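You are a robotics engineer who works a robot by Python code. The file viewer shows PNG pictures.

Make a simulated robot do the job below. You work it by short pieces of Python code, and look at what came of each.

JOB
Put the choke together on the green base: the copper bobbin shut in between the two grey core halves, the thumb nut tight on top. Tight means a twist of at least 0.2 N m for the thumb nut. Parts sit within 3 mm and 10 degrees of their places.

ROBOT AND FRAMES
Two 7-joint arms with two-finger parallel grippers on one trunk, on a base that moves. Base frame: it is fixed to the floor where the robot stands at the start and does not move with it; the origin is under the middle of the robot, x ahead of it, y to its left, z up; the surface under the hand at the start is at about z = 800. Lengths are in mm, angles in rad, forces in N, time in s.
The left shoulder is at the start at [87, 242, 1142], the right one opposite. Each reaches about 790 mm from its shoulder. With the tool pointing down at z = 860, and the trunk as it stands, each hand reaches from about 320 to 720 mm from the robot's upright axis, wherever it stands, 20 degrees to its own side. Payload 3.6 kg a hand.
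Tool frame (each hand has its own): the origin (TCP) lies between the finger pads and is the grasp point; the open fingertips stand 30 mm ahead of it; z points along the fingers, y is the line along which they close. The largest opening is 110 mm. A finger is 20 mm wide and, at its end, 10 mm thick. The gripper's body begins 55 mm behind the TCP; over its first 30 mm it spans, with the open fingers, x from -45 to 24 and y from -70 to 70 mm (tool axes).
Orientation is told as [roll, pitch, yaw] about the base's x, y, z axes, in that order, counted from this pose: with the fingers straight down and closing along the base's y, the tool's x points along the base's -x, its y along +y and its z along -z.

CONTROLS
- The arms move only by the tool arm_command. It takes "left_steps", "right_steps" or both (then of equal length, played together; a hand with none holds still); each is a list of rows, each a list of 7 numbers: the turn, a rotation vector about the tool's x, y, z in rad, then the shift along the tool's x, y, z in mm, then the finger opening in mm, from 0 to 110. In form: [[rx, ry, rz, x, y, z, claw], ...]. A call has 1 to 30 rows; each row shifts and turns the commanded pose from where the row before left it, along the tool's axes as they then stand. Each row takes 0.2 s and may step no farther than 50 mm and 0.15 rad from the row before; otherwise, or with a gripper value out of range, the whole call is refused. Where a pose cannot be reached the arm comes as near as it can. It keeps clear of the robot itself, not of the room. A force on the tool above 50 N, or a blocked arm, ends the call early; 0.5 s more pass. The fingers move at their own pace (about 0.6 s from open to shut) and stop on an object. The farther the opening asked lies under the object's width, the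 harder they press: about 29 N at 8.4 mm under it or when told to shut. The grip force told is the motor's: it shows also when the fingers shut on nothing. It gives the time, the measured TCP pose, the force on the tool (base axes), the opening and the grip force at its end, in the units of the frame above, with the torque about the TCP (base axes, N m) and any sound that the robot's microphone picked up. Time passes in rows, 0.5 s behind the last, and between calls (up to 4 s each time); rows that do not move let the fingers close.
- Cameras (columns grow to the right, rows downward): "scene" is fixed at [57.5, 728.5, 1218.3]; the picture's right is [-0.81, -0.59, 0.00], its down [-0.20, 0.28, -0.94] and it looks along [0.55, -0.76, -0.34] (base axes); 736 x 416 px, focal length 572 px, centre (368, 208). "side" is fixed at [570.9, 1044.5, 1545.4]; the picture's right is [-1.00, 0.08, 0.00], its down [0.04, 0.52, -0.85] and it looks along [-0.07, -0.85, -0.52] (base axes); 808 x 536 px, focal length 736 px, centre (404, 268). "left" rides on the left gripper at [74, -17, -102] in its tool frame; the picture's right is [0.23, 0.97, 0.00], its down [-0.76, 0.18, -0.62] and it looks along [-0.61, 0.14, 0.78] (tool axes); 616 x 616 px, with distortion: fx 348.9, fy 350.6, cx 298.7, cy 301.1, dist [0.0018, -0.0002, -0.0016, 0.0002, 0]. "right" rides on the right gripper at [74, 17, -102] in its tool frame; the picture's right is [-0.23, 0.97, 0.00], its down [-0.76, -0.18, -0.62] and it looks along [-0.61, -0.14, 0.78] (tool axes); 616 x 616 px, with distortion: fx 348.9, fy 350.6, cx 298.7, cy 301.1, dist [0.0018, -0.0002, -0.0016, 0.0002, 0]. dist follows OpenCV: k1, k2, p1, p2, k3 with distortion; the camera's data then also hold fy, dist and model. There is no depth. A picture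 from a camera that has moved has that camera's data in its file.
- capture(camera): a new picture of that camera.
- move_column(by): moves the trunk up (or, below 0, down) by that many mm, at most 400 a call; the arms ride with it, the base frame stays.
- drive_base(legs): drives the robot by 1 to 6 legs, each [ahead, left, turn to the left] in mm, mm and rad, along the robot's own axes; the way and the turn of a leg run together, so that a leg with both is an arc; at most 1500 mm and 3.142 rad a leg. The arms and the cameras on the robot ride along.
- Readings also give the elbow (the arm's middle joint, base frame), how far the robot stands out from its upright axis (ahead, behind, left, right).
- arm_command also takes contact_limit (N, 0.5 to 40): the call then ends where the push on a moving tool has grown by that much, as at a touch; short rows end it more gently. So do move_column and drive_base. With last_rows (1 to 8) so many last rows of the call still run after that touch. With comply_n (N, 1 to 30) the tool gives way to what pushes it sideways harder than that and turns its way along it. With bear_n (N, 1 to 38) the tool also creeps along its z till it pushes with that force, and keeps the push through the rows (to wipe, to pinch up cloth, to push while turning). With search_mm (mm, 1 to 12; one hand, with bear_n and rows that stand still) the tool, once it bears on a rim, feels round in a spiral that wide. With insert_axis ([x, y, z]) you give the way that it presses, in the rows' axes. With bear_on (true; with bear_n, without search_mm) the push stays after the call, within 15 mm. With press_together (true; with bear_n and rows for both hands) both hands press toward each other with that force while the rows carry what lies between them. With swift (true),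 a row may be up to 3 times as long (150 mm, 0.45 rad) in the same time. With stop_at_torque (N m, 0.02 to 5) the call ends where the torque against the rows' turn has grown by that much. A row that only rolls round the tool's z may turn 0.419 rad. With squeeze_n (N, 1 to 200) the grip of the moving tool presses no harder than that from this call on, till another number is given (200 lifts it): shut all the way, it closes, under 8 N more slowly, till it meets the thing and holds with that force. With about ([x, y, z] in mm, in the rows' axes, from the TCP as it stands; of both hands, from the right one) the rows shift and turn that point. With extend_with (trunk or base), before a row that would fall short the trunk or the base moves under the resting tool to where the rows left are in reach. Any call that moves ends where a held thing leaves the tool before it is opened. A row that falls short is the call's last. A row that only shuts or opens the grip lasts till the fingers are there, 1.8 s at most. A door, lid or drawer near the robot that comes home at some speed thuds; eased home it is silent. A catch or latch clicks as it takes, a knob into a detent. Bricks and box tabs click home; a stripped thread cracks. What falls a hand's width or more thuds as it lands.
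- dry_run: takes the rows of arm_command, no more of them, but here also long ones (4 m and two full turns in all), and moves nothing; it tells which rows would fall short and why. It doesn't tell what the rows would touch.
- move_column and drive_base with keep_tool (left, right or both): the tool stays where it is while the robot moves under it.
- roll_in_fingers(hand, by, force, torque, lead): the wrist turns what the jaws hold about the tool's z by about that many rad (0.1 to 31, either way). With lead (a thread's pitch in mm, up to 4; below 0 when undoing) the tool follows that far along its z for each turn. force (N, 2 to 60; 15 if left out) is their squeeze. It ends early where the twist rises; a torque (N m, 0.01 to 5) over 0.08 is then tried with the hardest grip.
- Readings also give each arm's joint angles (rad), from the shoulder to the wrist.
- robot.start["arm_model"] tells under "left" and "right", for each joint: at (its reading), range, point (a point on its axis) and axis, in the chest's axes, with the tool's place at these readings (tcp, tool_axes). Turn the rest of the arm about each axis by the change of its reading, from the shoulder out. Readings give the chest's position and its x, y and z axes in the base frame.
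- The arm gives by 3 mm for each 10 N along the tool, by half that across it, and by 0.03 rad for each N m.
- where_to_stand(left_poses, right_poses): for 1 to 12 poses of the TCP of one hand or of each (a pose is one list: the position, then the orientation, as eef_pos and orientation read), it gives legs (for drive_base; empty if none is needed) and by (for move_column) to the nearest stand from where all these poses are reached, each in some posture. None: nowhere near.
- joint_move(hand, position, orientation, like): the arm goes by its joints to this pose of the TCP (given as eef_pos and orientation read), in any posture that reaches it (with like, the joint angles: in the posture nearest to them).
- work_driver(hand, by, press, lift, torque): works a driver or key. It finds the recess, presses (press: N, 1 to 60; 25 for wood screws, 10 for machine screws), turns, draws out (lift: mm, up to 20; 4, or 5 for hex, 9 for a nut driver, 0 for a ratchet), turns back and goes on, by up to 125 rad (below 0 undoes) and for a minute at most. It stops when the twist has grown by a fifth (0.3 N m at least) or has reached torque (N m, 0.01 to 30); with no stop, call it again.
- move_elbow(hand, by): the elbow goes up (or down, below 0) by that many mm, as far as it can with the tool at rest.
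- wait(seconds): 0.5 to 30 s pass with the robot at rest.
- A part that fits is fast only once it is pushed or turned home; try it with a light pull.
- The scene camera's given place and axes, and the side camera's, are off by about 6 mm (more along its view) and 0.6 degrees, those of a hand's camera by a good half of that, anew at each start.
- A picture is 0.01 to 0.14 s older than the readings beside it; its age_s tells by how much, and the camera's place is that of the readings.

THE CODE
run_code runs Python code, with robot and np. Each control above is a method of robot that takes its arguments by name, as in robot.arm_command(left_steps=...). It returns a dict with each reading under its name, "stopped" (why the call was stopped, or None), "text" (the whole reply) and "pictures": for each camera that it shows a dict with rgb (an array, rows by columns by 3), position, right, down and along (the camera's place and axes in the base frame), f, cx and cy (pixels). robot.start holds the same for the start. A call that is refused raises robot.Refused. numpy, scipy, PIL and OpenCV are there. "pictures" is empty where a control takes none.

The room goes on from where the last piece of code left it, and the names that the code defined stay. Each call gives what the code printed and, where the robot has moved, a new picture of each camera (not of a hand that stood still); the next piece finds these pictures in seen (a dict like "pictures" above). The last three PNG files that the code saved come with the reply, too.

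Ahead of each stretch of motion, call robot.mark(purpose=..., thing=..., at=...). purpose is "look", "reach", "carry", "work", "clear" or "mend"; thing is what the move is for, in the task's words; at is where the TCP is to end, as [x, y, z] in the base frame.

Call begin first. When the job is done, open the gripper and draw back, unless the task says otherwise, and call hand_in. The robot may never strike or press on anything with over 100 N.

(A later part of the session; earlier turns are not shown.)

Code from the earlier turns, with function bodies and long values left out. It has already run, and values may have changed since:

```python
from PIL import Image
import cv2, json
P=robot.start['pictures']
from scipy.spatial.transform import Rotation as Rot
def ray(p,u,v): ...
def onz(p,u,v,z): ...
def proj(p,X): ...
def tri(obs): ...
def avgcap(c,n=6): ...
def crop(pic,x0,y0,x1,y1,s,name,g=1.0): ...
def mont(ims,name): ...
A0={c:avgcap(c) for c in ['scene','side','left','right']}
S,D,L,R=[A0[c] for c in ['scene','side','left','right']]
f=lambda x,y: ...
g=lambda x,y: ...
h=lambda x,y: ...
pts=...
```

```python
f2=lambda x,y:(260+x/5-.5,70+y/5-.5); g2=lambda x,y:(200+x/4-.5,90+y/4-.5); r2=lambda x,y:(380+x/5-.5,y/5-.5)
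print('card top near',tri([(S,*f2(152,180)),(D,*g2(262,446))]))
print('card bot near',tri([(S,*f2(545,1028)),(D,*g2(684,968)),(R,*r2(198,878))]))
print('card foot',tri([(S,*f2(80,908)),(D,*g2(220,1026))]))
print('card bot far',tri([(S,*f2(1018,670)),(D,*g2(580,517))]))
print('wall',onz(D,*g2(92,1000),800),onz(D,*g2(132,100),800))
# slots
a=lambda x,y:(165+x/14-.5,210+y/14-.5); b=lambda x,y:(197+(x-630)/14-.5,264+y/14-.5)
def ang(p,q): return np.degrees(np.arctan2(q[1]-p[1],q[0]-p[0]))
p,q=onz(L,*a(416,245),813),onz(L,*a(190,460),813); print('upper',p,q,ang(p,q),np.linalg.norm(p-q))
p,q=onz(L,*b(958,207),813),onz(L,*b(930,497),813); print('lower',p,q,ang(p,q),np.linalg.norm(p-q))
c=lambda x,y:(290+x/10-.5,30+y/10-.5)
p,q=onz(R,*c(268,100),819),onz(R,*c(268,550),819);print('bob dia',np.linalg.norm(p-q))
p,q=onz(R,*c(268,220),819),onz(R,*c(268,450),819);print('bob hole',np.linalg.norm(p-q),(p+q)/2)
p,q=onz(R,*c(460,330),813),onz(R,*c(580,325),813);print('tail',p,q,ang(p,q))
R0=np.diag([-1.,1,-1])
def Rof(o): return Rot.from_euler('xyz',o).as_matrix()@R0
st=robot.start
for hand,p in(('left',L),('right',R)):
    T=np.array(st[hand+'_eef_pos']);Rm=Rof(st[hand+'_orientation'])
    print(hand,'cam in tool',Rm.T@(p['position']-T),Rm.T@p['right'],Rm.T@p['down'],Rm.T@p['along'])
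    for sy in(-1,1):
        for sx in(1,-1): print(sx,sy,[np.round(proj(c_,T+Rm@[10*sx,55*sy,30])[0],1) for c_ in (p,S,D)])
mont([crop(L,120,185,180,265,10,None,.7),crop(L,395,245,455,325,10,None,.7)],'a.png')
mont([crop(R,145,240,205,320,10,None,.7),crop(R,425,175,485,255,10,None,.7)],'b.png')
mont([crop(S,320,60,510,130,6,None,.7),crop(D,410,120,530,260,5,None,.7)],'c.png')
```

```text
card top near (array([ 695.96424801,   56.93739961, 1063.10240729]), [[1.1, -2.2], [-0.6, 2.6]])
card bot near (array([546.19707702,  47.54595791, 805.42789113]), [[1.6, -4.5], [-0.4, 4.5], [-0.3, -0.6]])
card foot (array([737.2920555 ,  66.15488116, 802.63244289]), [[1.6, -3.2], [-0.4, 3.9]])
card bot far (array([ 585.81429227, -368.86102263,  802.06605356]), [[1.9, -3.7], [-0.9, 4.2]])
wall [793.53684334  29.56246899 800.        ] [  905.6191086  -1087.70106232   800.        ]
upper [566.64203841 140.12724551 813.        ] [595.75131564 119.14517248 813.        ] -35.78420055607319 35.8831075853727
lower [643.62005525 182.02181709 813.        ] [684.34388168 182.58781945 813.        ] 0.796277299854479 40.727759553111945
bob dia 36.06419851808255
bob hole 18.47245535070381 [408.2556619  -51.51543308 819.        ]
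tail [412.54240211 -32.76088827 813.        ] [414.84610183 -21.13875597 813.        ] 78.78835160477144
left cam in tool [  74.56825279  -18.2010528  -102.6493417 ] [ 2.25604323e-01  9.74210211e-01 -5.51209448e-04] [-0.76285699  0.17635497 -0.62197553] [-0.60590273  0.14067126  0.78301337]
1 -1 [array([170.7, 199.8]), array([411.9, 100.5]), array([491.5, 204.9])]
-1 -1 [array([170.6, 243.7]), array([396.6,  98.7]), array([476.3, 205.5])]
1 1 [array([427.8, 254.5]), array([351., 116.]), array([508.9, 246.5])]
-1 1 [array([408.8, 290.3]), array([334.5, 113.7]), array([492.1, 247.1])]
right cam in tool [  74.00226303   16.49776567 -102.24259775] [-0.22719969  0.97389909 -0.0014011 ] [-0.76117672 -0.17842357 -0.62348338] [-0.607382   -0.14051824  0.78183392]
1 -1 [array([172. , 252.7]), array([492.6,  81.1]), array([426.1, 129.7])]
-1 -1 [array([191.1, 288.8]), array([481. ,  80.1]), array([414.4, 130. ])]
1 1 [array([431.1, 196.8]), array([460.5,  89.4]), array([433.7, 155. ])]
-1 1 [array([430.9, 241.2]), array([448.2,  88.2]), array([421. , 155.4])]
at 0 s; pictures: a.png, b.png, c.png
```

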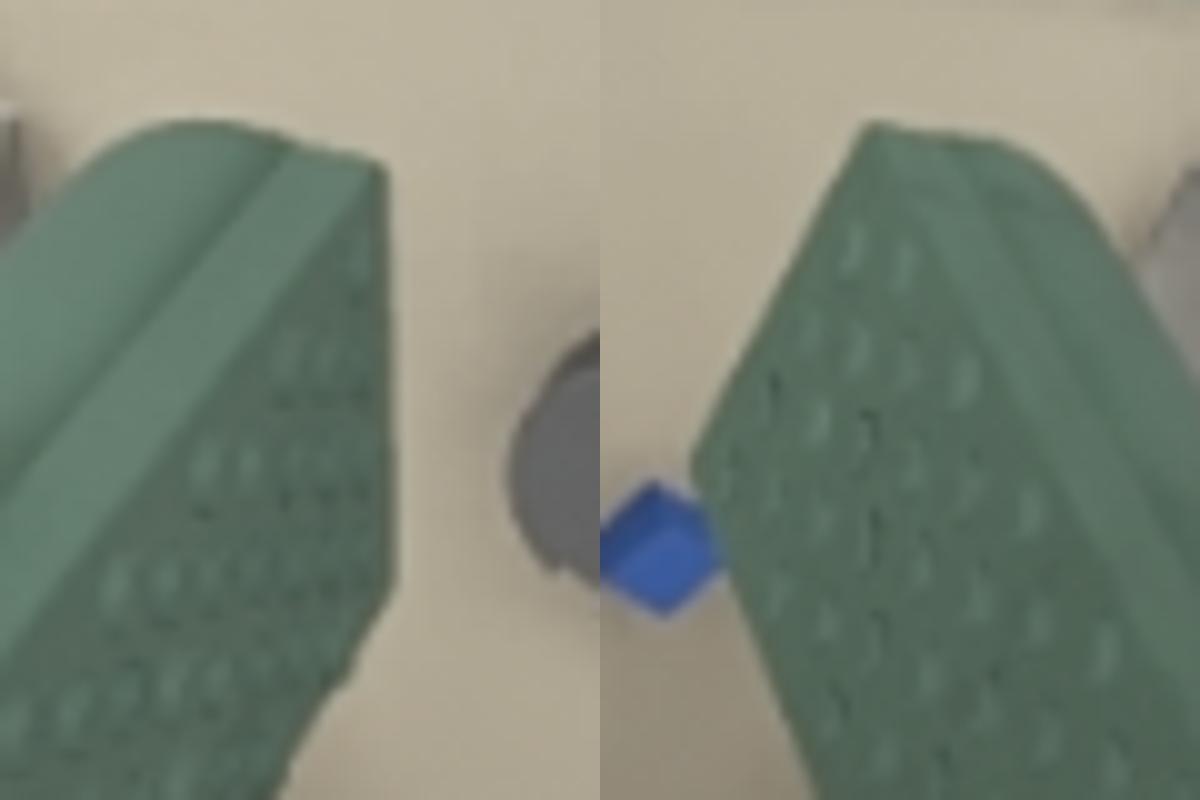

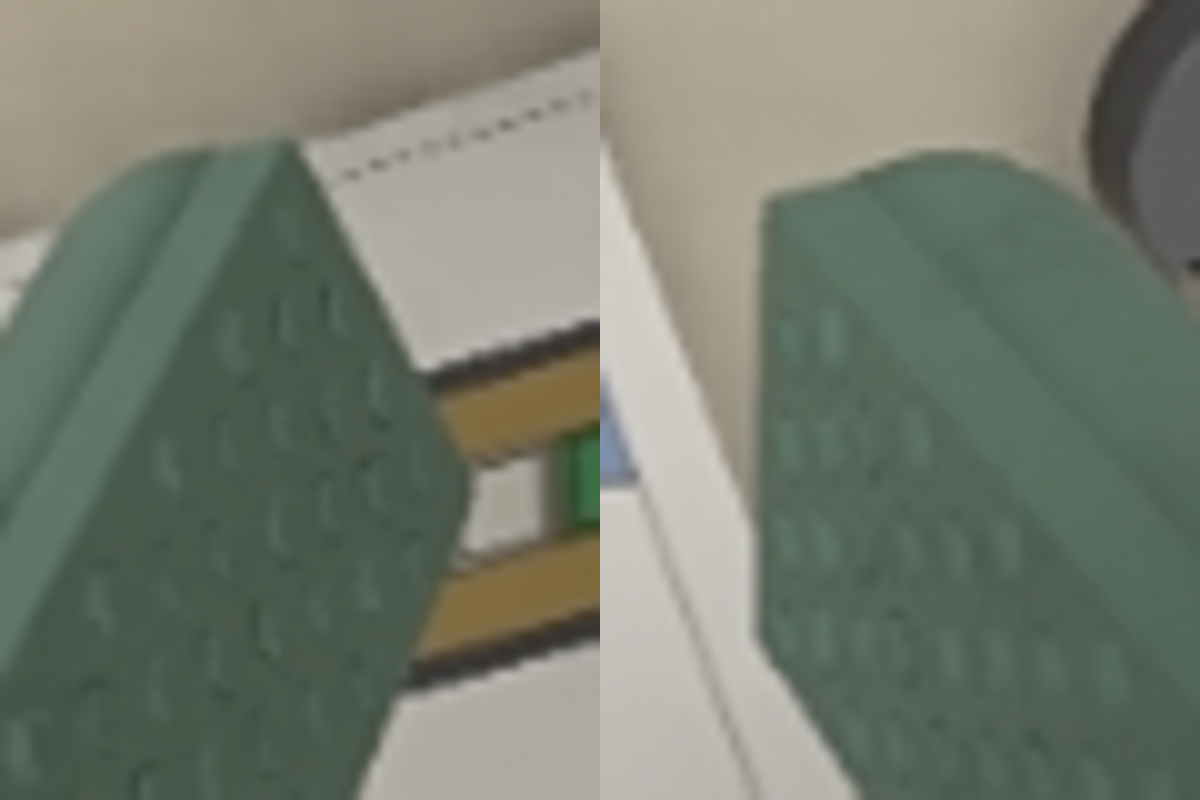

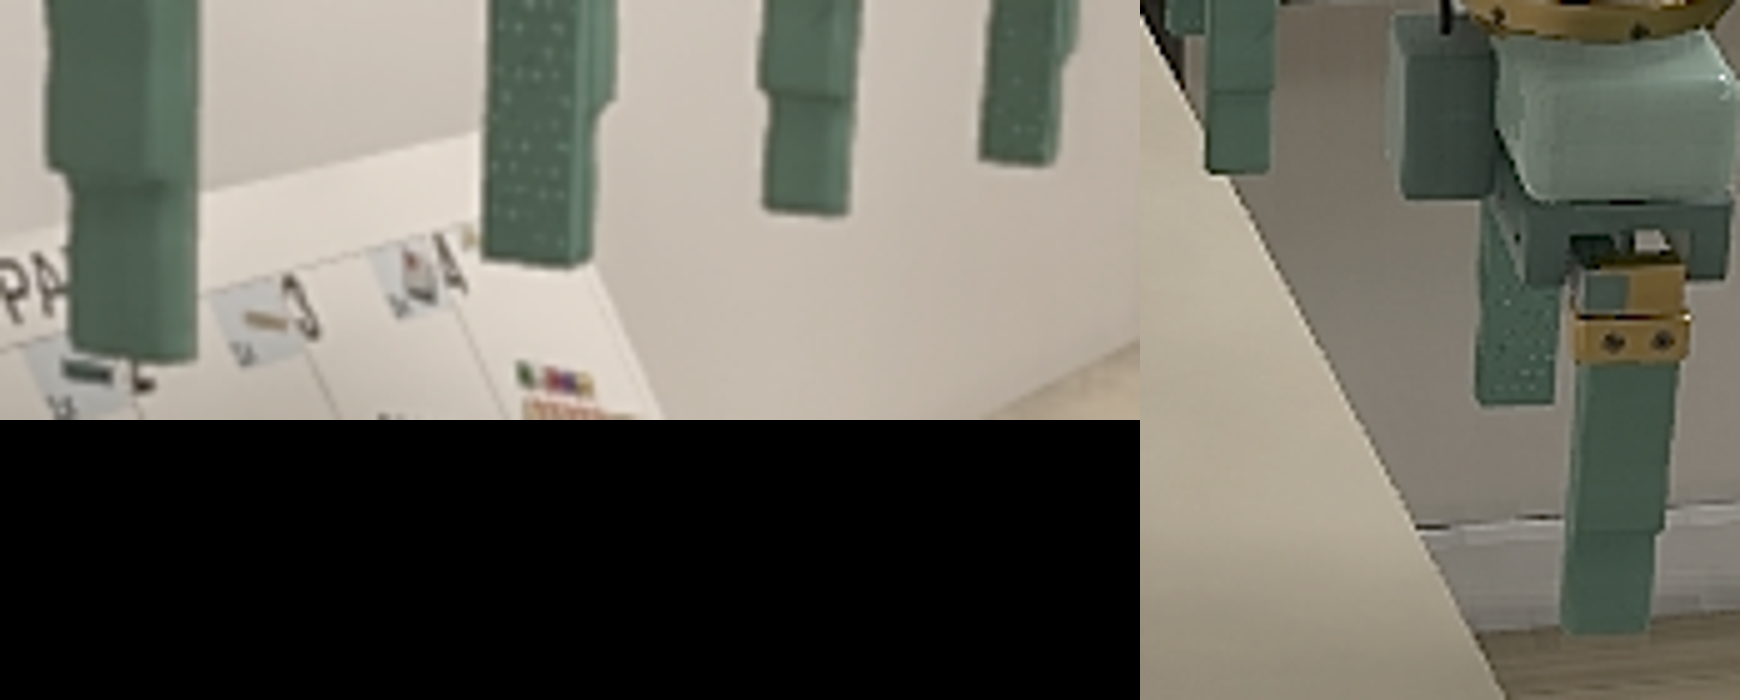

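```python
np.set_printoptions(precision=2,suppress=True,linewidth=160)
from scipy.spatial.transform import Slerp
def Ry(yaw_deg): return Rof([0,0,np.radians(yaw_deg)])
last=robot.capture(camera='left')
print({k:v for k,v in last.items() if k not in('pictures',)})
def state():
    return robot.capture(camera='scene')
def pose(r,hand): return np.array(r[hand+'_eef_pos'],float),Rof(r[hand+'_orientation'])
def path_pts(pts,rad=30):
    pts=[np.array(p,float) for p in pts]; out=[pts[0]]
    for i in range(1,len(pts)-1):
        a,b,c=pts[i-1],pts[i],pts[i+1]
        la,lc=np.linalg.norm(a-b),np.linalg.norm(c-b)
        p0=b+(a-b)/la*min(rad,la*.5); p2=b+(c-b)/lc*min(rad,lc*.5)
        for t in np.linspace(0,1,12): out.append((1-t)**2*p0+2*t*(1-t)*b+t*t*p2)
    out.append(pts[-1]); return np.array(out)
def mkrows(p0,Rs,wps,R1,o0,o1,vmax=35,wmax=.13,nmin=2,rot=(0,1),op=(0,1),rad=30,n=None):
    Q=path_pts([p0]+list(wps),rad); s=np.r_[0,np.cumsum(np.linalg.norm(np.diff(Q,axis=0),axis=1))]; Ln=s[-1]
    rv=Rot.from_matrix(Rs.T@R1).as_rotvec(); an=np.linalg.norm(rv)
    if n is None: n=int(min(30,max(nmin,np.ceil(Ln*1.35/vmax),np.ceil(an*1.35/wmax/(rot[1]-rot[0])))))
    tt=(np.arange(n)+.5)/n; w=np.minimum(1,np.minimum(tt,1-tt)/.25); u=np.cumsum(w)/w.sum()
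    rows=[];pp,Rp=np.array(p0,float),Rs
    for ui in u:
        p=np.array([np.interp(ui*Ln,s,Q[:,k]) for k in range(3)])
        Rn=Rs@Rot.from_rotvec(rv*np.clip((ui-rot[0])/(rot[1]-rot[0]),0,1)).as_matrix()
        o=o0+(o1-o0)*np.clip((ui-op[0])/(op[1]-op[0]),0,1)
        rows.append([float(x) for x in [*Rot.from_matrix(Rp.T@Rn).as_rotvec(),*(Rp.T@(p-pp)),o]]); pp,Rp=p,Rn
    return rows
p0,Rs=pose(robot.start,'left')
rows=mkrows(p0,Rs,[[663,183,900]],Ry(1),110,66)
print(len(rows),robot.dry_run(left_steps=rows)['text'])
def longrows(p0,Rs,seq):
    rows=[]
    for p,yaw in seq:
        Rn=Ry(yaw) if np.isscalar(yaw) else yaw;p=np.array(p,float); rows.append([float(x) for x in [*Rot.from_matrix(Rs.T@Rn).as_rotvec(),*(Rs.T@(p-p0)),60]]);p0,Rs=p,Rn
    return rows
print(robot.dry_run(left_steps=longrows(p0,Rs,[([663,183,900],1),([663,183,832],1),([663,183,900],1),([384,84,900],10.6),([384,84,844],10.6),([384,84,900],10.6),([580,131,900],-36),([580,131,832],-36),([384,84,900],10.6),([330,189,900],0),([330,189,832],0)]))['text'])
p0,Rs=pose(robot.start,'right')
print(robot.dry_run(right_steps=longrows(p0,Rs,[([408,-51,900],-101),([408,-51,840],-101),([408,-51,900],-101),([384,84,900],10.6),([384,84,855],10.6)]))['text'])
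```

```text
{'stopped': None, 'text': 'taken', 'taken': ''}
15 every row is in reach
every row is in reach
every row is in reach
at 0 s; pictures: scene, side
```

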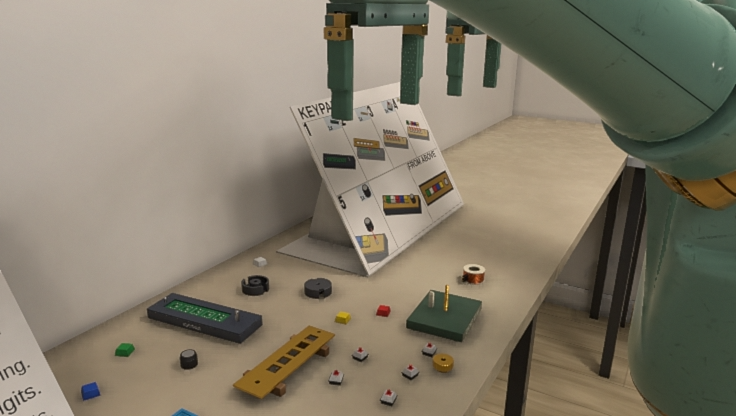

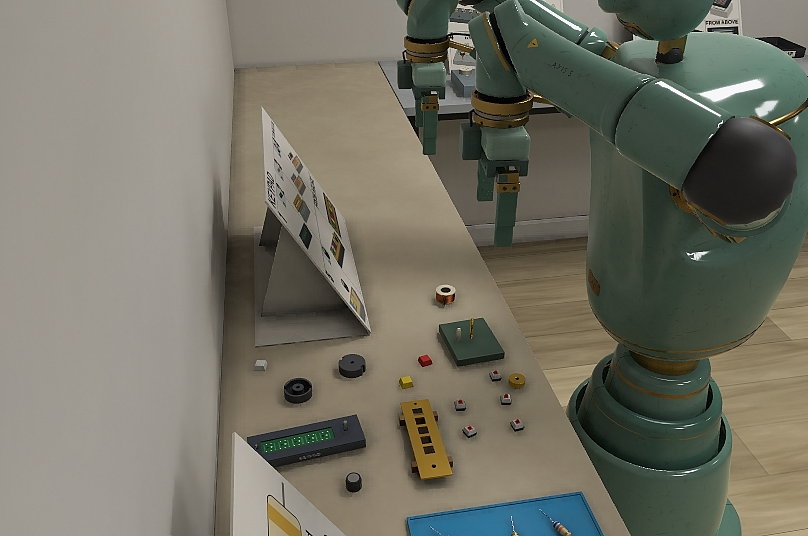

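```python
cur=dict(robot.start); OP={'left':110,'right':110}; LOG=[]
def show(r,hands=('left',)):
    print('t',r.get('t'),'stopped',r['stopped'])
    for hd in hands:
        print(hd,r[hd+'_eef_pos'],np.round(np.degrees(r[hd+'_orientation']),2),'F',r[hd+'_force'],'T',r[hd+'_ft_torque'],'open',r[hd+'_opening'],'grip',r[hd+'_finger_force'],'q',r[hd+'_joint angles'])
    ex={k:v for k,v in r.items() if not k.startswith(('left_','right_')) and k not in('pictures','text','t','stopped','stands out','chest axes','trunk travel left (down, up)')}
    print(ex)
def upd(r):
    global cur
    cur={**cur,**r}; LOG.append({k:v for k,v in r.items() if k!='pictures'}); return r
def go(hand,wps,Rt,o=None,kw={},**k):
    p0,Rs=pose(cur,hand); o=OP[hand] if o is None else o
    if Rt is None: Rt=Rs
    elif np.isscalar(Rt): Rt=Ry(Rt)
    rows=mkrows(p0,Rs,wps,Rt,OP[hand],o,**k)
    r=upd(robot.arm_command(**{hand+'_steps':rows},**kw)); OP[hand]=o; show(r,(hand,)); return r
robot.mark(purpose='reach',thing='lower grey core half',at=[663,183,833])
r=go('left',[[655,185,915],[663,183,872]],1,66,rad=60)
print(r['text'])
A1={c:avgcap(c) for c in ['scene','side','left']}; A1['r']=dict(cur)
T,Rm=pose(cur,'left');p=A1['left'];print(Rm.T@(p['position']-T),Rm.T@p['right'],Rm.T@p['down'],Rm.T@p['along'])
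```

```text
t 4.2 stopped None
left [660.2, 181.5, 872.8] [0.11 0.11 0.97] F [-0.7, 1.0, -0.2] T [-0.08, -0.02, 0.03] open 66.9 grip 0.0 q [1.677, 0.234, -1.735, 0.714, 2.162, -1.67, 0.998]
{"left joints allow a turn about the tool's z of": [4.014, -2.094], 'robot x, y, heading': [-0.2, 1.8, -0.004], 'chest position': [66.4, 0.4, 1146.5]}
t: 4.2
left_eef_pos: [660.2, 181.5, 872.8]
left_orientation: [0.002, 0.002, 0.017]
left_force: [-0.7, 1.0, -0.2]
left_ft_torque: [-0.08, -0.02, 0.03]
left_opening: 66.9
left_finger_force: 0.0
left_joint angles: [1.677, 0.234, -1.735, 0.714, 2.162, -1.67, 0.998]
left_elbow: [395.3, 288.2, 1113.0]
right_eef_pos: [447.2, -78.1, 1128.0]
right_orientation: [-0.001, 0.001, 0.0]
right_force: [0.7, -0.2, -0.2]
right_ft_torque: [0.01, -0.01, -0.04]
right_opening: 110.0
right_finger_force: 0.0
right_joint angles: [2.325, 0.431, -1.712, 1.738, -1.679, 1.941, -2.498]
right_elbow: [334.4, -347.0, 1297.4]
left joints allow a turn about the tool's z of: [4.014, -2.094]
trunk travel left (down, up): [-259.0, 504.0]
robot x, y, heading: [-0.2, 1.8, -0.004]
stands out: [720.0, 270.0, 355.0, 408.0]
chest position: [66.4, 0.4, 1146.5]
chest axes: [[0.9823, 0.0, -0.1873], [0.0, 1.0, 0.0], [0.1873, 0.0, 0.9823]]
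[  73.22  -17.66 -102.59] [0.22 0.97 0.  ] [-0.76  0.18 -0.62] [-0.61  0.14  0.78]
at 4 s; pictures: scene, left, side
```

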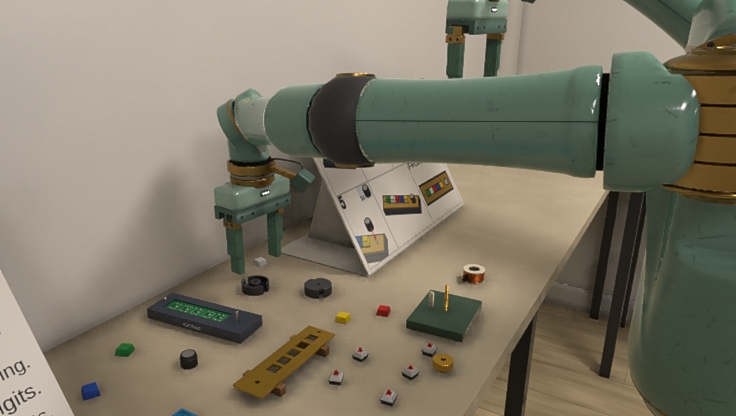

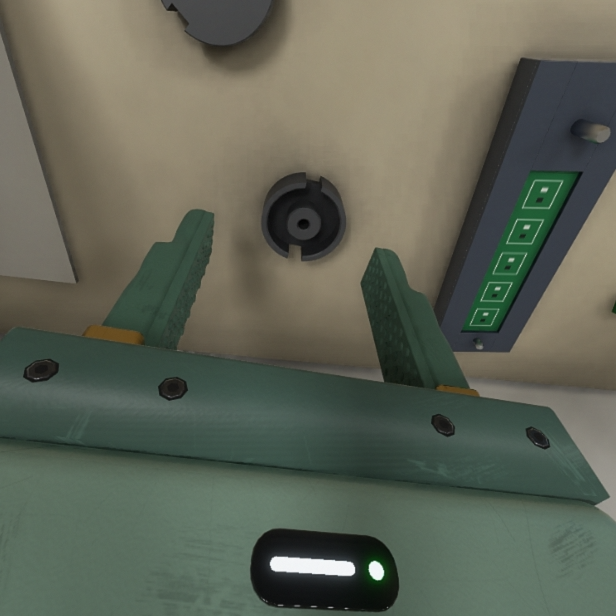

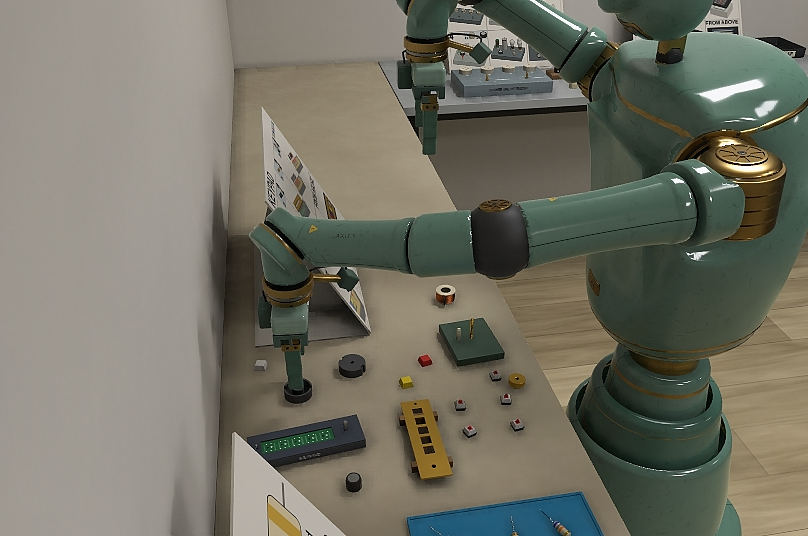

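```python
L1=A1['left']
print(r['pictures'].keys(), [ (k,v['position']) for k,v in r['pictures'].items()], L1['position'], seen['left']['position'],L['position'])
crop(L1,250,162,360,272,10,'a.png',.55)
mont([crop(L1,185,200,235,270,10,None,.7),crop(L1,350,235,400,305,10,None,.7),crop(L1,455,320,525,370,10,None,.7)],'b.png')
mont([crop(A1['scene'],215,240,295,305,10,None,.7),crop(A1['side'],265,345,330,410,10,None,.7)],'c.png')
```

```text
dict_keys([]) [] [587.5 162.4 975.5] [587.5 162.4 975.5] [ 321.4  228.7 1247.9]
at 4 s; pictures: a.png, b.png, c.png
```

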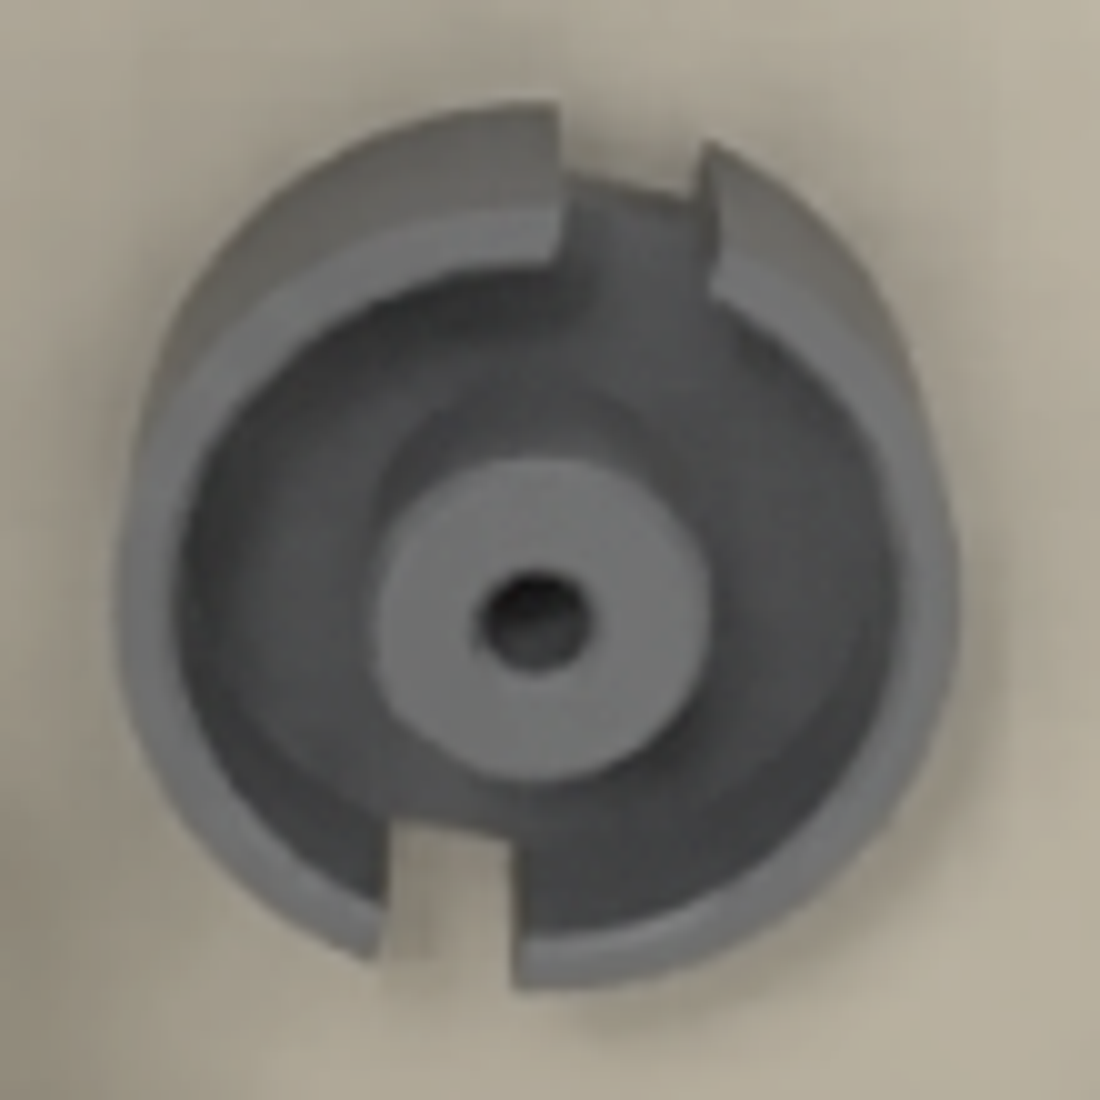

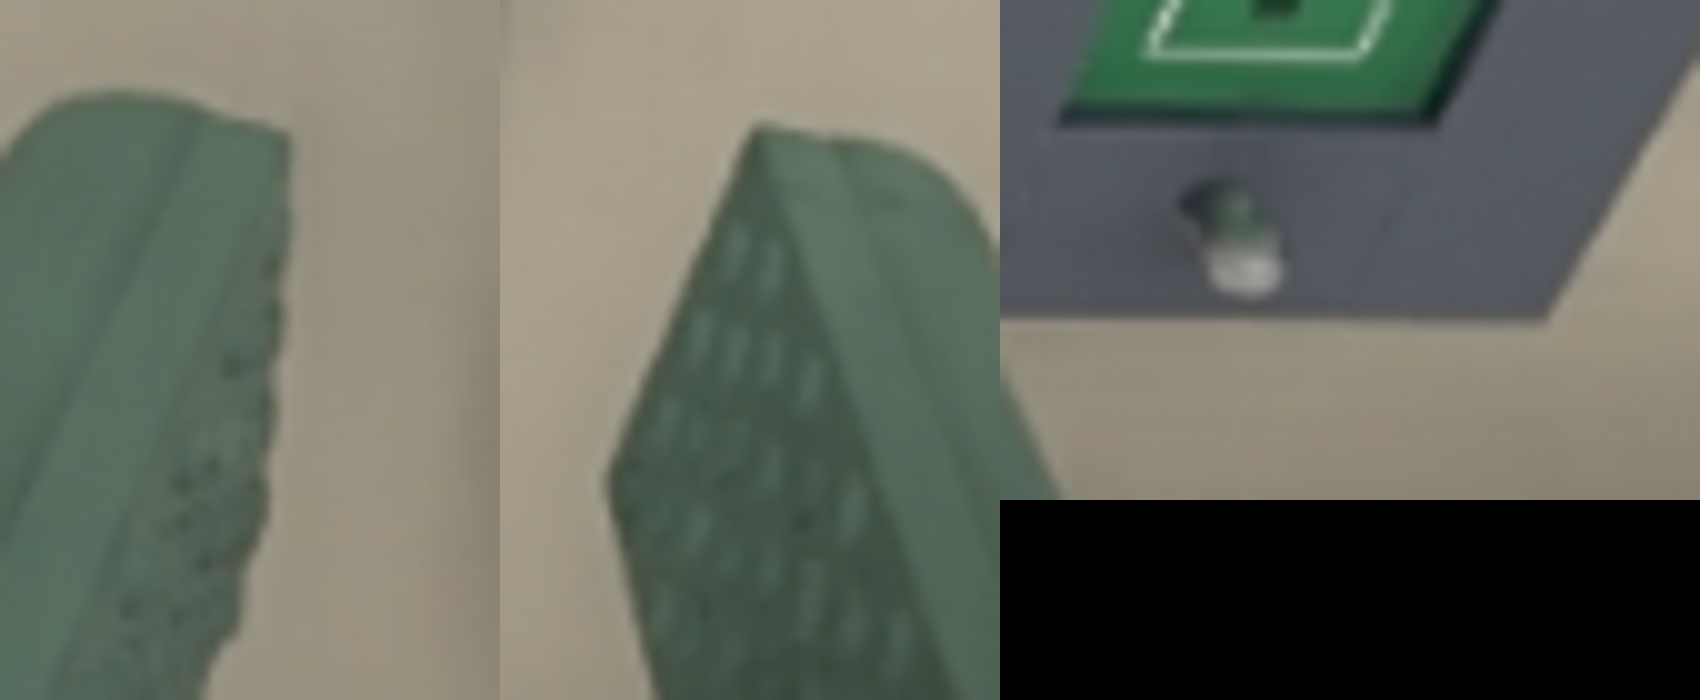

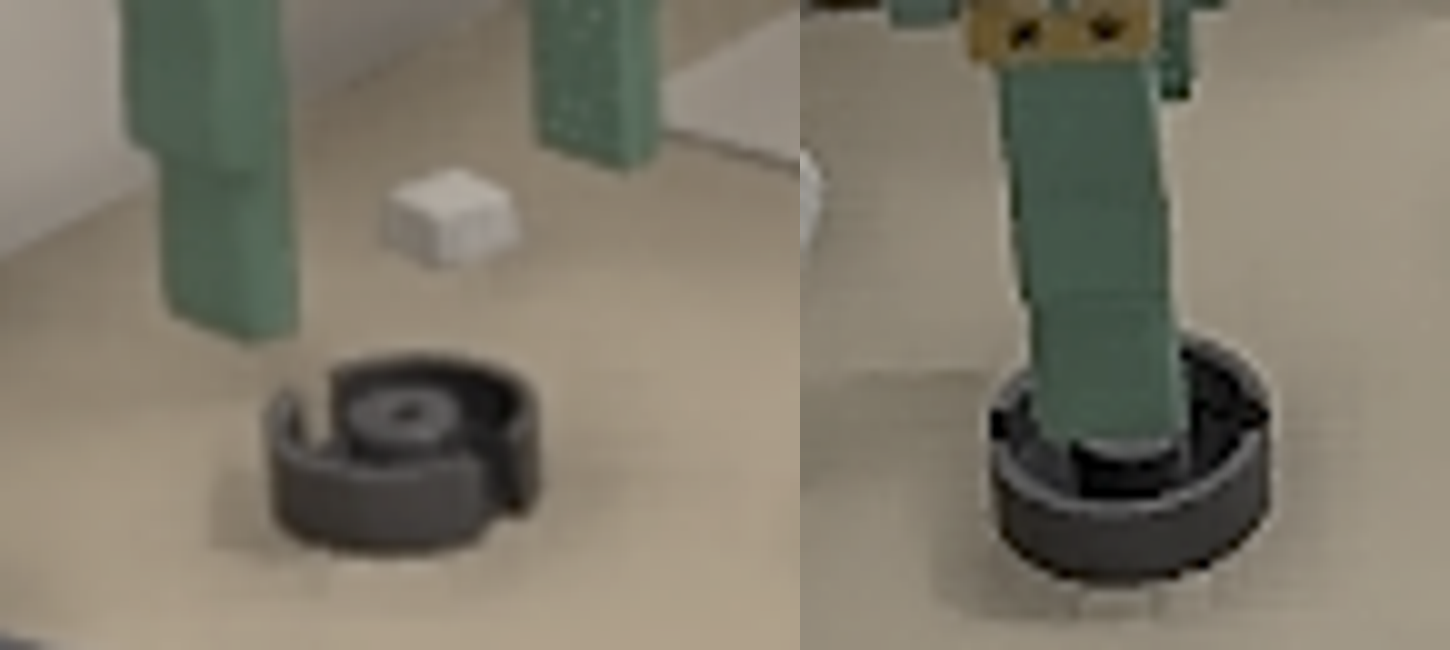

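```python
from scipy.optimize import least_squares
def nomM(hand):
    s=1 if hand=='left' else -1; a=np.radians(13.05)
    rt=np.array([s*np.sin(a),np.cos(a),0]); al=np.array([-.6228*np.cos(a),s*.6228*np.sin(a),.7824]); al/=np.linalg.norm(al)
    return np.array([74,-17.1*s,-102.4]),np.stack([rt,np.cross(al,rt),al],1)
def camR(p):
    M=np.stack([p['right'],p['down'],p['along']],1);U,_,V=np.linalg.svd(M);return U@V
def tcp_est(r,p,hand):
    T,Rm=pose(r,hand);t,M=nomM(hand);R2=camR(p)@M.T
    Ra=Rm@Rot.from_rotvec(Rot.from_matrix(Rm.T@R2).as_rotvec()/2).as_matrix()
    T2=p['position']-Ra@t
    return (T+T2)/2,Ra,T2-T,np.degrees(Rot.from_matrix(R2@Rm.T).as_rotvec())
VIEWS={}
def addview(n,r,p,hand):
    T,Ra,d,dr=tcp_est(r,p,hand);VIEWS[n]=dict(hand=hand,T=T,R=Ra,pic=p,o=r[hand+'_opening']);print(n,T,d,dr)
addview('L0',robot.start,L,'left');addview('R0',robot.start,R,'right');addview('L1',A1['r'],L1,'left')
OBS=[]  # (view, point, u, v, sigma)
for k,v in pts.items():
    sg=1.0 if k.startswith(('stud','key')) else .4
    for n,uv in zip(('S','D','L0'),v): OBS.append((n,k,*uv,sg))
OBS+=[('S','bob',*f(1271,143),.4),('D','bob',*g(928,99),.4),('R0','bob',316.5,63.1,.4),
('R0','upper hole',*r2(582,940),.4),('R0','base c4',*r2(203,322),.5),('R0','base c1',*r2(742,52),.5),
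('S','cardn',*f2(545,1028),.7),('D','cardn',*g2(684,968),.7),('R0','cardn',*r2(198,878),.7),('L0','cardn',*h(483,782),.7),
('S','cardt',*f2(152,180),.7),('D','cardt',*g2(262,446),.7),
('S','cardf',*f2(80,908),.6),('D','cardf',*g2(220,1026),.6),('L0','cardf',*h(568,1230),.6),('L1','cardf',76,282,1.),
('S','cardff',*f2(1018,670),.7),('D','cardff',*g2(580,517),1.),('R0','cardff',124,271,1.),
('L1','lower post',303.3,223.6,.4),('L1','kb',509.3,351.7,.5),('L0','kb',310,331,1.)]
# finger corner obs: (camera view, hand view, sx, sy, outer, u, v, sigma)
FOB=[('L0','L0',1,-1,0,158.3,200.8,.6),('L0','L0',-1,-1,0,159.3,244,.8),('L0','L0',1,1,0,421.3,256.3,.6),('L0','L0',-1,1,0,403.5,291,.8),
('R0','R0',1,-1,0,174.2,253.3,.6),('R0','R0',-1,-1,0,192,287.8,.8),('R0','R0',1,1,0,440.7,194.3,.6),('R0','R0',-1,1,0,440,238,.8),
('L1','L1',1,-1,0,213.7,212.7,.6),('L1','L1',1,1,0,375.2,246.6,.6),('L1','L1',-1,1,0,360,282.5,.8),
('S','L0',1,-1,0,415.3,104.2,.7),('S','L0',-1,-1,0,399.8,103.2,.5),('S','L0',1,1,0,352.5,119.2,.5),
('S','R0',1,-1,0,494,87.3,.7),('S','R0',-1,-1,0,482.5,86.2,.5),('S','R0',1,1,0,461.3,95,.5),
('D','L0',1,-1,0,492.1,200.5,.5),('D','L0',-1,-1,0,476.7,200.5,.5),('D','L0',1,1,1,511.5,246.1,.8),('D','L0',-1,1,1,493.9,246.1,.8),('D','R0',1,1,1,435.5,154.1,.8),('D','R0',-1,1,1,422.7,154.1,.8),
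('S','L1',1,-1,0,277.3,256.7,.5),('S','L1',-1,-1,0,268.2,254.3,.5),('S','L1',1,1,0,244.5,272.8,.5),('D','L1',1,1,1,303,388,.8),('D','L1',-1,1,1,288.3,389,.8)]
CAL={}
def mkcam(base,pos,Rc):
    q=dict(base);q.update(position=pos,right=Rc[:,0],down=Rc[:,1],along=Rc[:,2]);return q
def handcam(hand,T,Rm,pic,e=None):
    e=CAL[hand] if e is None else e;t,M=nomM(hand)
    return mkcam(pic,T+Rm@(t+e[:3]),Rm@M@Rot.from_rotvec(e[3:]).as_matrix())
def fixcam(n,e=None,pic=None):
    b={'S':S,'D':D}[n];e=CAL[n] if e is None else e
    return mkcam(pic or b,b['position']+e[:3],camR(b)@Rot.from_rotvec(e[3:]).as_matrix())
EXTRA=[]
def bundle(verbose=True):
    names=sorted({o[1] for o in OBS});vn=list(VIEWS)
    def unpack(x):
        E={k:x[6*i:6*i+6] for i,k in enumerate(['S','D','left','right'])};fp=x[24:27]
        V={k:x[27+6*i:33+6*i] for i,k in enumerate(vn)};o=27+6*len(vn)
        X={k:x[o+3*i:o+3*i+3] for i,k in enumerate(names)}
        TP={k:(VIEWS[k]['T']+V[k][:3],Rot.from_rotvec(V[k][3:]).as_matrix()@VIEWS[k]['R']) for k in vn}
        C={k:handcam(VIEWS[k]['hand'],*TP[k],VIEWS[k]['pic'],E[VIEWS[k]['hand']]) for k in vn};C['S']=fixcam('S',E['S']);C['D']=fixcam('D',E['D'])
        return E,fp,V,X,TP,C
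    def res(x):
        E,fp,V,X,TP,C=unpack(x);r=[]
        for n,k,u,v,s in OBS:r+=list((proj(C[n],X[k])[0]-[u,v])/s)
        for n,hv,sx,sy,out,u,v,s in FOB:
            T,Rm=TP[hv];r+=list((proj(C[n],T+Rm@[sx*(10+fp[0]),sy*(VIEWS[hv]['o']/2+fp[1]+9*out),30+fp[2]])[0]-[u,v])/s)
        for k in E:r+=list(E[k][:3]/(5 if k in'SD' else 2.5))+list(E[k][3:]/(.009 if k in'SD' else .005))
        for k in V:r+=list(V[k][:3]/.4)+list(V[k][3:]/.0015)
        r+=list(fp/[.3,1,.7])
        for fn in EXTRA:r+=list(fn(X,TP,C))
        return np.array(r)
    x0=np.zeros(27+6*len(vn)+3*len(names));C=unpack(x0)[5]
    for i,k in enumerate(names):
        ob=[(C[n],u,v) for n,kk,u,v,s in OBS if kk==k]
        x0[27+6*len(vn)+3*i:][:3]=tri(ob)[0] if len(ob)>1 else onz(*ob[0],815)
    so=least_squares(res,x0,loss='soft_l1',x_scale='jac');E,fp,V,X,TP,C=unpack(so.x);CAL.update(E)
    sd=np.sqrt(np.diag(np.linalg.pinv(so.jac.T@so.jac)))
    if verbose:
        print('cost',so.cost,len(so.fun),'fp',fp)
        for i,k in enumerate(E):print(k,E[k][:3],np.degrees(E[k][3:]),'sd',sd[6*i:6*i+3],np.degrees(sd[6*i+3:6*i+6]))
        for i,k in enumerate(X):print(k,X[k],sd[27+6*len(vn)+3*i:][:3])
        for k in V:print(k,V[k][:3],np.degrees(V[k][3:]))
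        for i,o in enumerate(OBS+FOB):
            if np.abs(so.fun[2*i:2*i+2]).max()>2:print('bad',o,so.fun[2*i:2*i+2])
    return X,TP,C
EXTRA.append(lambda X,TP,C:[(X['base c%d'%i][2]-X['base c1'][2])/.1 for i in(2,3,4)]+list((X['stud top']-X['stud bot'])[:2]/.1)+[(X['lower post'][2]-X['upper hole'][2])/.3])
X,TP,C=bundle()
k=lambda x,y:(250+x/10-.5,162+y/10-.5);z=X['lower post'][2]
cs=[onz(C['L1'],*k(*uv),z) for uv in[(566,207),(721,243),(376,966),(518,992)]]
print(np.mean(cs,0),ang((cs[0]+cs[1])/2,(cs[2]+cs[3])/2),np.linalg.norm(cs[0]-cs[1]),np.linalg.norm(cs[2]-cs[3]),np.linalg.norm(cs[0]-cs[3]))
```

```text
L0 [ 395.79  246.65 1145.51] [-0.62 -1.1   0.21] [ 0.02  0.06 -0.01]
R0 [ 446.92  -77.9  1127.84] [ 0.05 -0.59 -0.12] [ 0.07 -0.07 -0.08]
L1 [660.61 181.18 872.89] [ 0.81 -0.64  0.19] [-0.05 -0.01 -0.08]
cost 21.279483751136883 211 fp [-0.31  0.93 -0.18]
S [ 3.31  1.24 -0.6 ] [ 0.43  0.3  -0.88] sd [1.53 1.52 1.56] [0.11 0.1  0.1 ]
D [-1.24  1.27 -3.17] [-0.11 -0.09 -0.12] sd [2.53 2.28 2.27] [0.12 0.13 0.11]
left [1.42 1.89 0.73] [-0.06  0.22  0.04] sd [0.49 0.42 0.88] [0.13 0.13 0.1 ]
right [-1.34 -3.75  0.72] [0.25 0.19 0.26] sd [0.55 0.53 0.88] [0.16 0.16 0.13]
base c1 [413.09 143.57 815.78] [0.58 0.67 1.01]
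base c2 [336.1  130.16 815.79] [0.62 0.8  1.01]
base c3 [354.26  32.7  815.79] [0.62 0.87 1.02]
base c4 [431.61  46.79 815.79] [0.62 0.72 1.01]
bob [407.72 -52.21 820.34] [0.71 0.77 1.17]
cardf [737.48  64.74 801.75] [1.21 1.06 1.52]
cardff [ 587.54 -370.3   805.69] [2.2  3.45 2.73]
cardn [546.09  46.98 805.49] [0.84 0.86 1.47]
cardt [ 694.89   62.75 1064.4 ] [1.38 2.33 1.53]
kb [720.73 347.72 810.26] [1.94 2.41 2.43]
key top [404.81  92.32 839.91] [1.   1.37 1.88]
lower post [660.78 186.59 814.99] [0.59 0.45 1.  ]
nut [329.19 192.32 814.16] [0.63 0.72 1.16]
stud bot [383.95  88.28 815.93] [0.77 1.18 1.84]
stud top [383.95  88.28 855.33] [0.77 1.18 1.71]
upper hole [578.91 134.42 815.  ] [0.64 0.65 1.  ]
L0 [ 0.02 -0.09  0.12] [ 0.01 -0.   -0.  ]
R0 [-0.19  0.09 -0.1 ] [0.02 0.02 0.03]
L1 [ 0.16 -0.02  0.  ] [-0.01 -0.01  0.01]
[661.19 186.74 814.99] 0.9995874975525817 7.398094928411869 7.74511365904312 42.07653112935646
at 4 s; pictures: none, as the robot has not moved
```

```python
EST={}
def est(hand):
    p=robot.capture(camera=hand)['pictures'][hand];T,Ra,d,dr=tcp_est(cur,p,hand);EST[hand]=(T,Ra);return T,Ra
def eul(Rm): return np.degrees(Rot.from_matrix(Rm@R0).as_euler('xyz'))
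def go(hand,wps,Rt,o=None,kw={},tail=[],**k):
    p0,Rs=est(hand); o=OP[hand] if o is None else o
    if Rt is None: Rt=Rs
    elif np.isscalar(Rt): Rt=Ry(Rt)
    rows=mkrows(p0,Rs,wps,Rt,OP[hand],o,**k)+[[0,0,0,0,0,0,t] for t in tail]
    r=upd(robot.arm_command(**{hand+'_steps':rows},**kw)); OP[hand]=rows[-1][6]; show(r,(hand,))
    T,Ra=est(hand);print('est',T,eul(Ra));return r
def snap(n,hand,cams=('scene','side')):
    A={c:avgcap(c) for c in (*cams,hand)};A['r']=dict(cur);addview(n,cur,A[hand],hand);return A
r=go('left',[[661.1,186.7,850],[661.1,186.7,833.5]],1.0,56,vmax=16)
A2=snap('L2','left');L2=A2['left']
crop(L2,200,190,380,340,7,'a.png',.55)
```

```text
t 5.6 stopped None
left [662.4, 187.4, 833.0] [-0.29  0.    0.97] F [-0.1, 0.4, 0.0] T [0.01, 0.0, 0.03] open 55.0 grip 0.0 q [1.599, 0.204, -1.721, 0.621, 2.107, -1.597, 0.909]
{"left joints allow a turn about the tool's z of": [3.84, -2.269], 'robot x, y, heading': [-0.2, 1.8, -0.004], 'chest position': [66.5, 0.3, 1146.5]}
est [662.42 187.11 833.43] [-0.32  0.04  0.93]
L2 [662.42 187.11 833.43] [ 0.04 -0.57  0.85] [-0.07  0.09 -0.09]
at 6 s; pictures: scene, left, side, a.png
```

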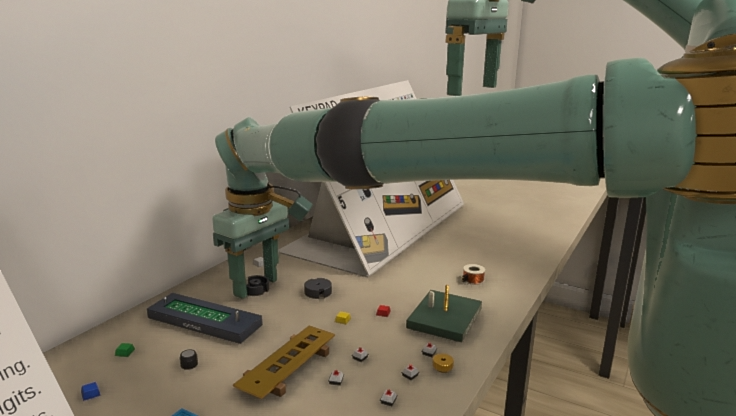

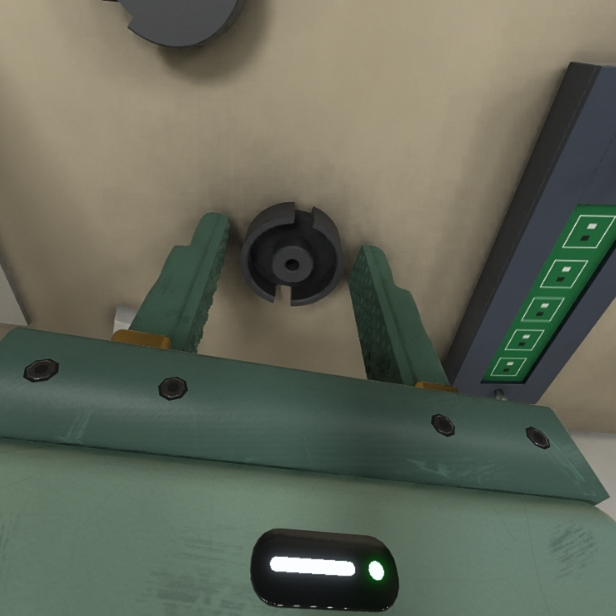

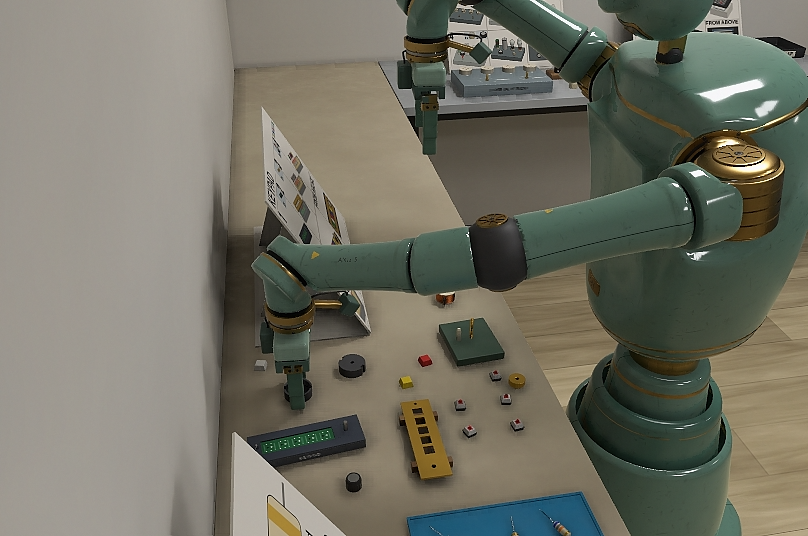

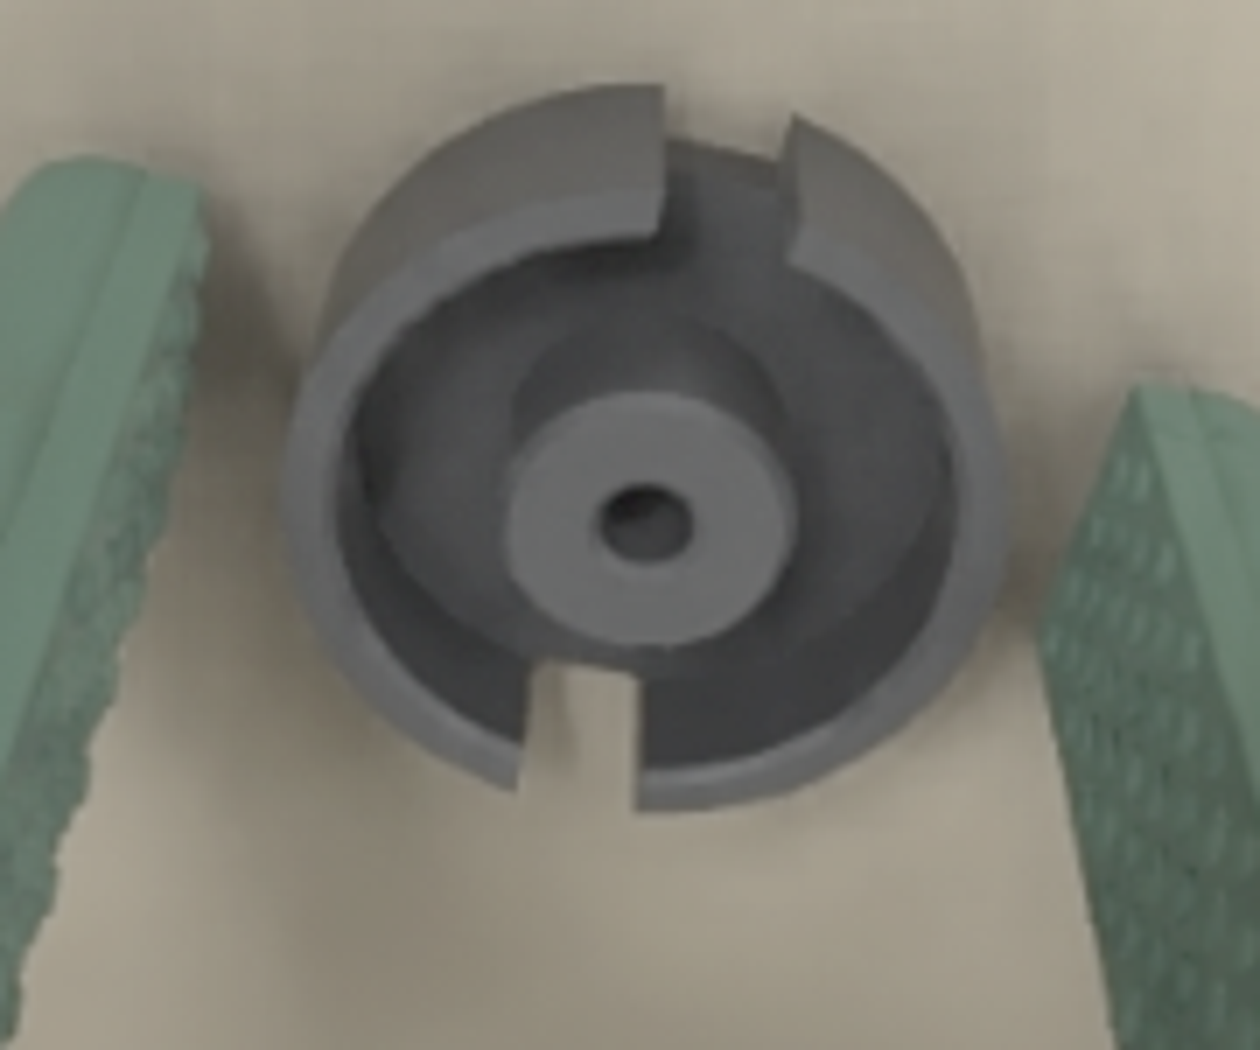

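```python
k2=lambda x,y:(200+x/7-.5,190+y/7-.5)
OBS+=[('L2','lower post',*k2(648,523),.4)]
for i,(a1,a2) in enumerate([((566,207),(665,192)),((721,243),(802,220)),((376,966),(516,794)),((518,992),(635,814)),((556,102),(664,84)),((712,140),(794,113))]):
    OBS+=[('L1','lc%d'%i,*k(*a1),.4),('L2','lc%d'%i,*k2(*a2),.4)]
FOB+=[('L2','L2',1,-1,0,*k2(203,186),.8),('L2','L2',1,1,0,*k2(1133,383),.8),('L2','L2',-1,1,0,*k2(1035,628),.8)]
X,TP,C=bundle()
T,Rm=TP['L2'];print(Rm.T@(X['lower post']-T))
```

```text
cost 25.04195318797593 249 fp [-0.35  0.86 -0.2 ]
S [ 2.93  1.38 -0.79] [ 0.46  0.25 -0.79] sd [1.55 1.56 1.57] [0.11 0.1  0.1 ]
D [-1.71  1.59 -2.22] [-0.15 -0.14 -0.04] sd [2.55 2.36 2.3 ] [0.12 0.13 0.11]
left [1.6  1.87 0.93] [-0.17  0.22  0.05] sd [0.48 0.39 0.87] [0.13 0.12 0.1 ]
right [-1.24 -3.87  0.94] [0.18 0.24 0.29] sd [0.54 0.53 0.87] [0.16 0.16 0.12]
base c1 [413.64 143.8  815.65] [0.58 0.64 1.05]
base c2 [336.64 130.43 815.66] [0.6  0.76 1.05]
base c3 [354.78  32.99 815.65] [0.61 0.84 1.05]
base c4 [432.17  46.99 815.65] [0.62 0.69 1.05]
bob [408.28 -52.02 820.18] [0.7  0.75 1.2 ]
cardf [738.16  64.99 802.1 ] [1.29 1.02 1.52]
cardff [ 588.11 -369.97  805.72] [2.21 3.44 2.74]
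cardn [546.69  47.2  805.56] [0.88 0.83 1.49]
cardt [ 695.18   62.81 1064.83] [1.41 2.32 1.53]
kb [721.69 348.05 810.45] [2.01 2.41 2.43]
key top [405.31  92.55 839.81] [1.   1.35 1.9 ]
lc0 [640.49 182.67 817.52] [1.6  0.5  3.58]
lc1 [640.67 190.09 816.63] [1.63 0.67 3.65]
lc2 [681.74 183.22 816.94] [1.74 0.43 2.38]
lc3 [681.47 190.79 816.97] [1.76 0.53 2.41]
lc4 [640.14 182.38 804.71] [1.77 0.54 4.41]
lc5 [640.18 190.02 804.3 ] [1.82 0.75 4.55]
lower post [661.56 186.79 815.24] [0.71 0.35 1.  ]
nut [329.72 192.56 813.95] [0.6 0.7 1.2]
stud bot [384.45  88.51 815.79] [0.77 1.17 1.87]
stud top [384.45  88.51 855.21] [0.77 1.17 1.73]
upper hole [579.48 134.65 815.22] [0.7  0.62 1.01]
L0 [ 0.03 -0.06  0.13] [ 0.01  0.   -0.  ]
R0 [-0.13  0.11 -0.12] [0.03 0.01 0.03]
L1 [0.86 0.13 0.16] [-0.01 -0.02  0.  ]
L2 [-0.37 -0.21 -0.16] [0.   0.   0.01]
[ 0.48 -0.   18.02]
at 6 s; pictures: none, as the robot has not moved
```

```python
r=upd(robot.arm_command(left_steps=[[0,0,0,0,0,0,0]],squeeze_n=28));OP['left']=0;show(r)
if 37<r['left_opening']<45:
    robot.mark(purpose='carry',thing='lower grey core half',at=[384.5,88.5,849])
    r=go('left',[[660,186.5,895],[520,125,905],[428,97,903]],10.5,rad=45)
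    A3=snap('L3','left');L3=A3['left']
    crop(L3,160,20,460,320,4,'a.png',.6)
```

```text
t 6.6 stopped None
left [662.6, 187.1, 833.1] [-0.06 -0.11  0.8 ] F [0.2, 0.1, 0.6] T [-0.03, 0.03, 0.02] open 40.9 grip 28.7 q [1.6, 0.206, -1.723, 0.628, 2.101, -1.592, 0.915]
{"left joints allow a turn about the tool's z of": [3.84, -2.269], 'robot x, y, heading': [-0.2, 1.8, -0.004], 'chest position': [66.4, 0.4, 1146.5]}
t 8.0 stopped stopped in row 5 (left hand): the held thing left the tool; the commanded pose is now the measured one
left [612.0, 167.2, 897.0] [-0.11 -0.46  4.3 ] F [-0.6, 0.2, -0.4] T [0.02, 0.04, -0.04] open 0.0 grip 22.9 q [1.778, 0.414, -1.799, 1.183, 2.157, -1.634, 1.325]
{"left joints allow a turn about the tool's z of": [4.538, -1.92], 'robot x, y, heading': [-0.2, 1.8, -0.004], 'chest position': [66.4, 0.4, 1146.4], 'stopped in row 5 (left hand)': 'the held thing left the tool; the commanded pose is now the measured one'}
est [611.66 167.42 897.03] [-0.11 -0.46  4.36]
L3 [611.66 167.42 897.03] [-0.68  0.43  0.06] [0.   0.   0.12]
at 8 s; pictures: scene, left, side, a.png
```

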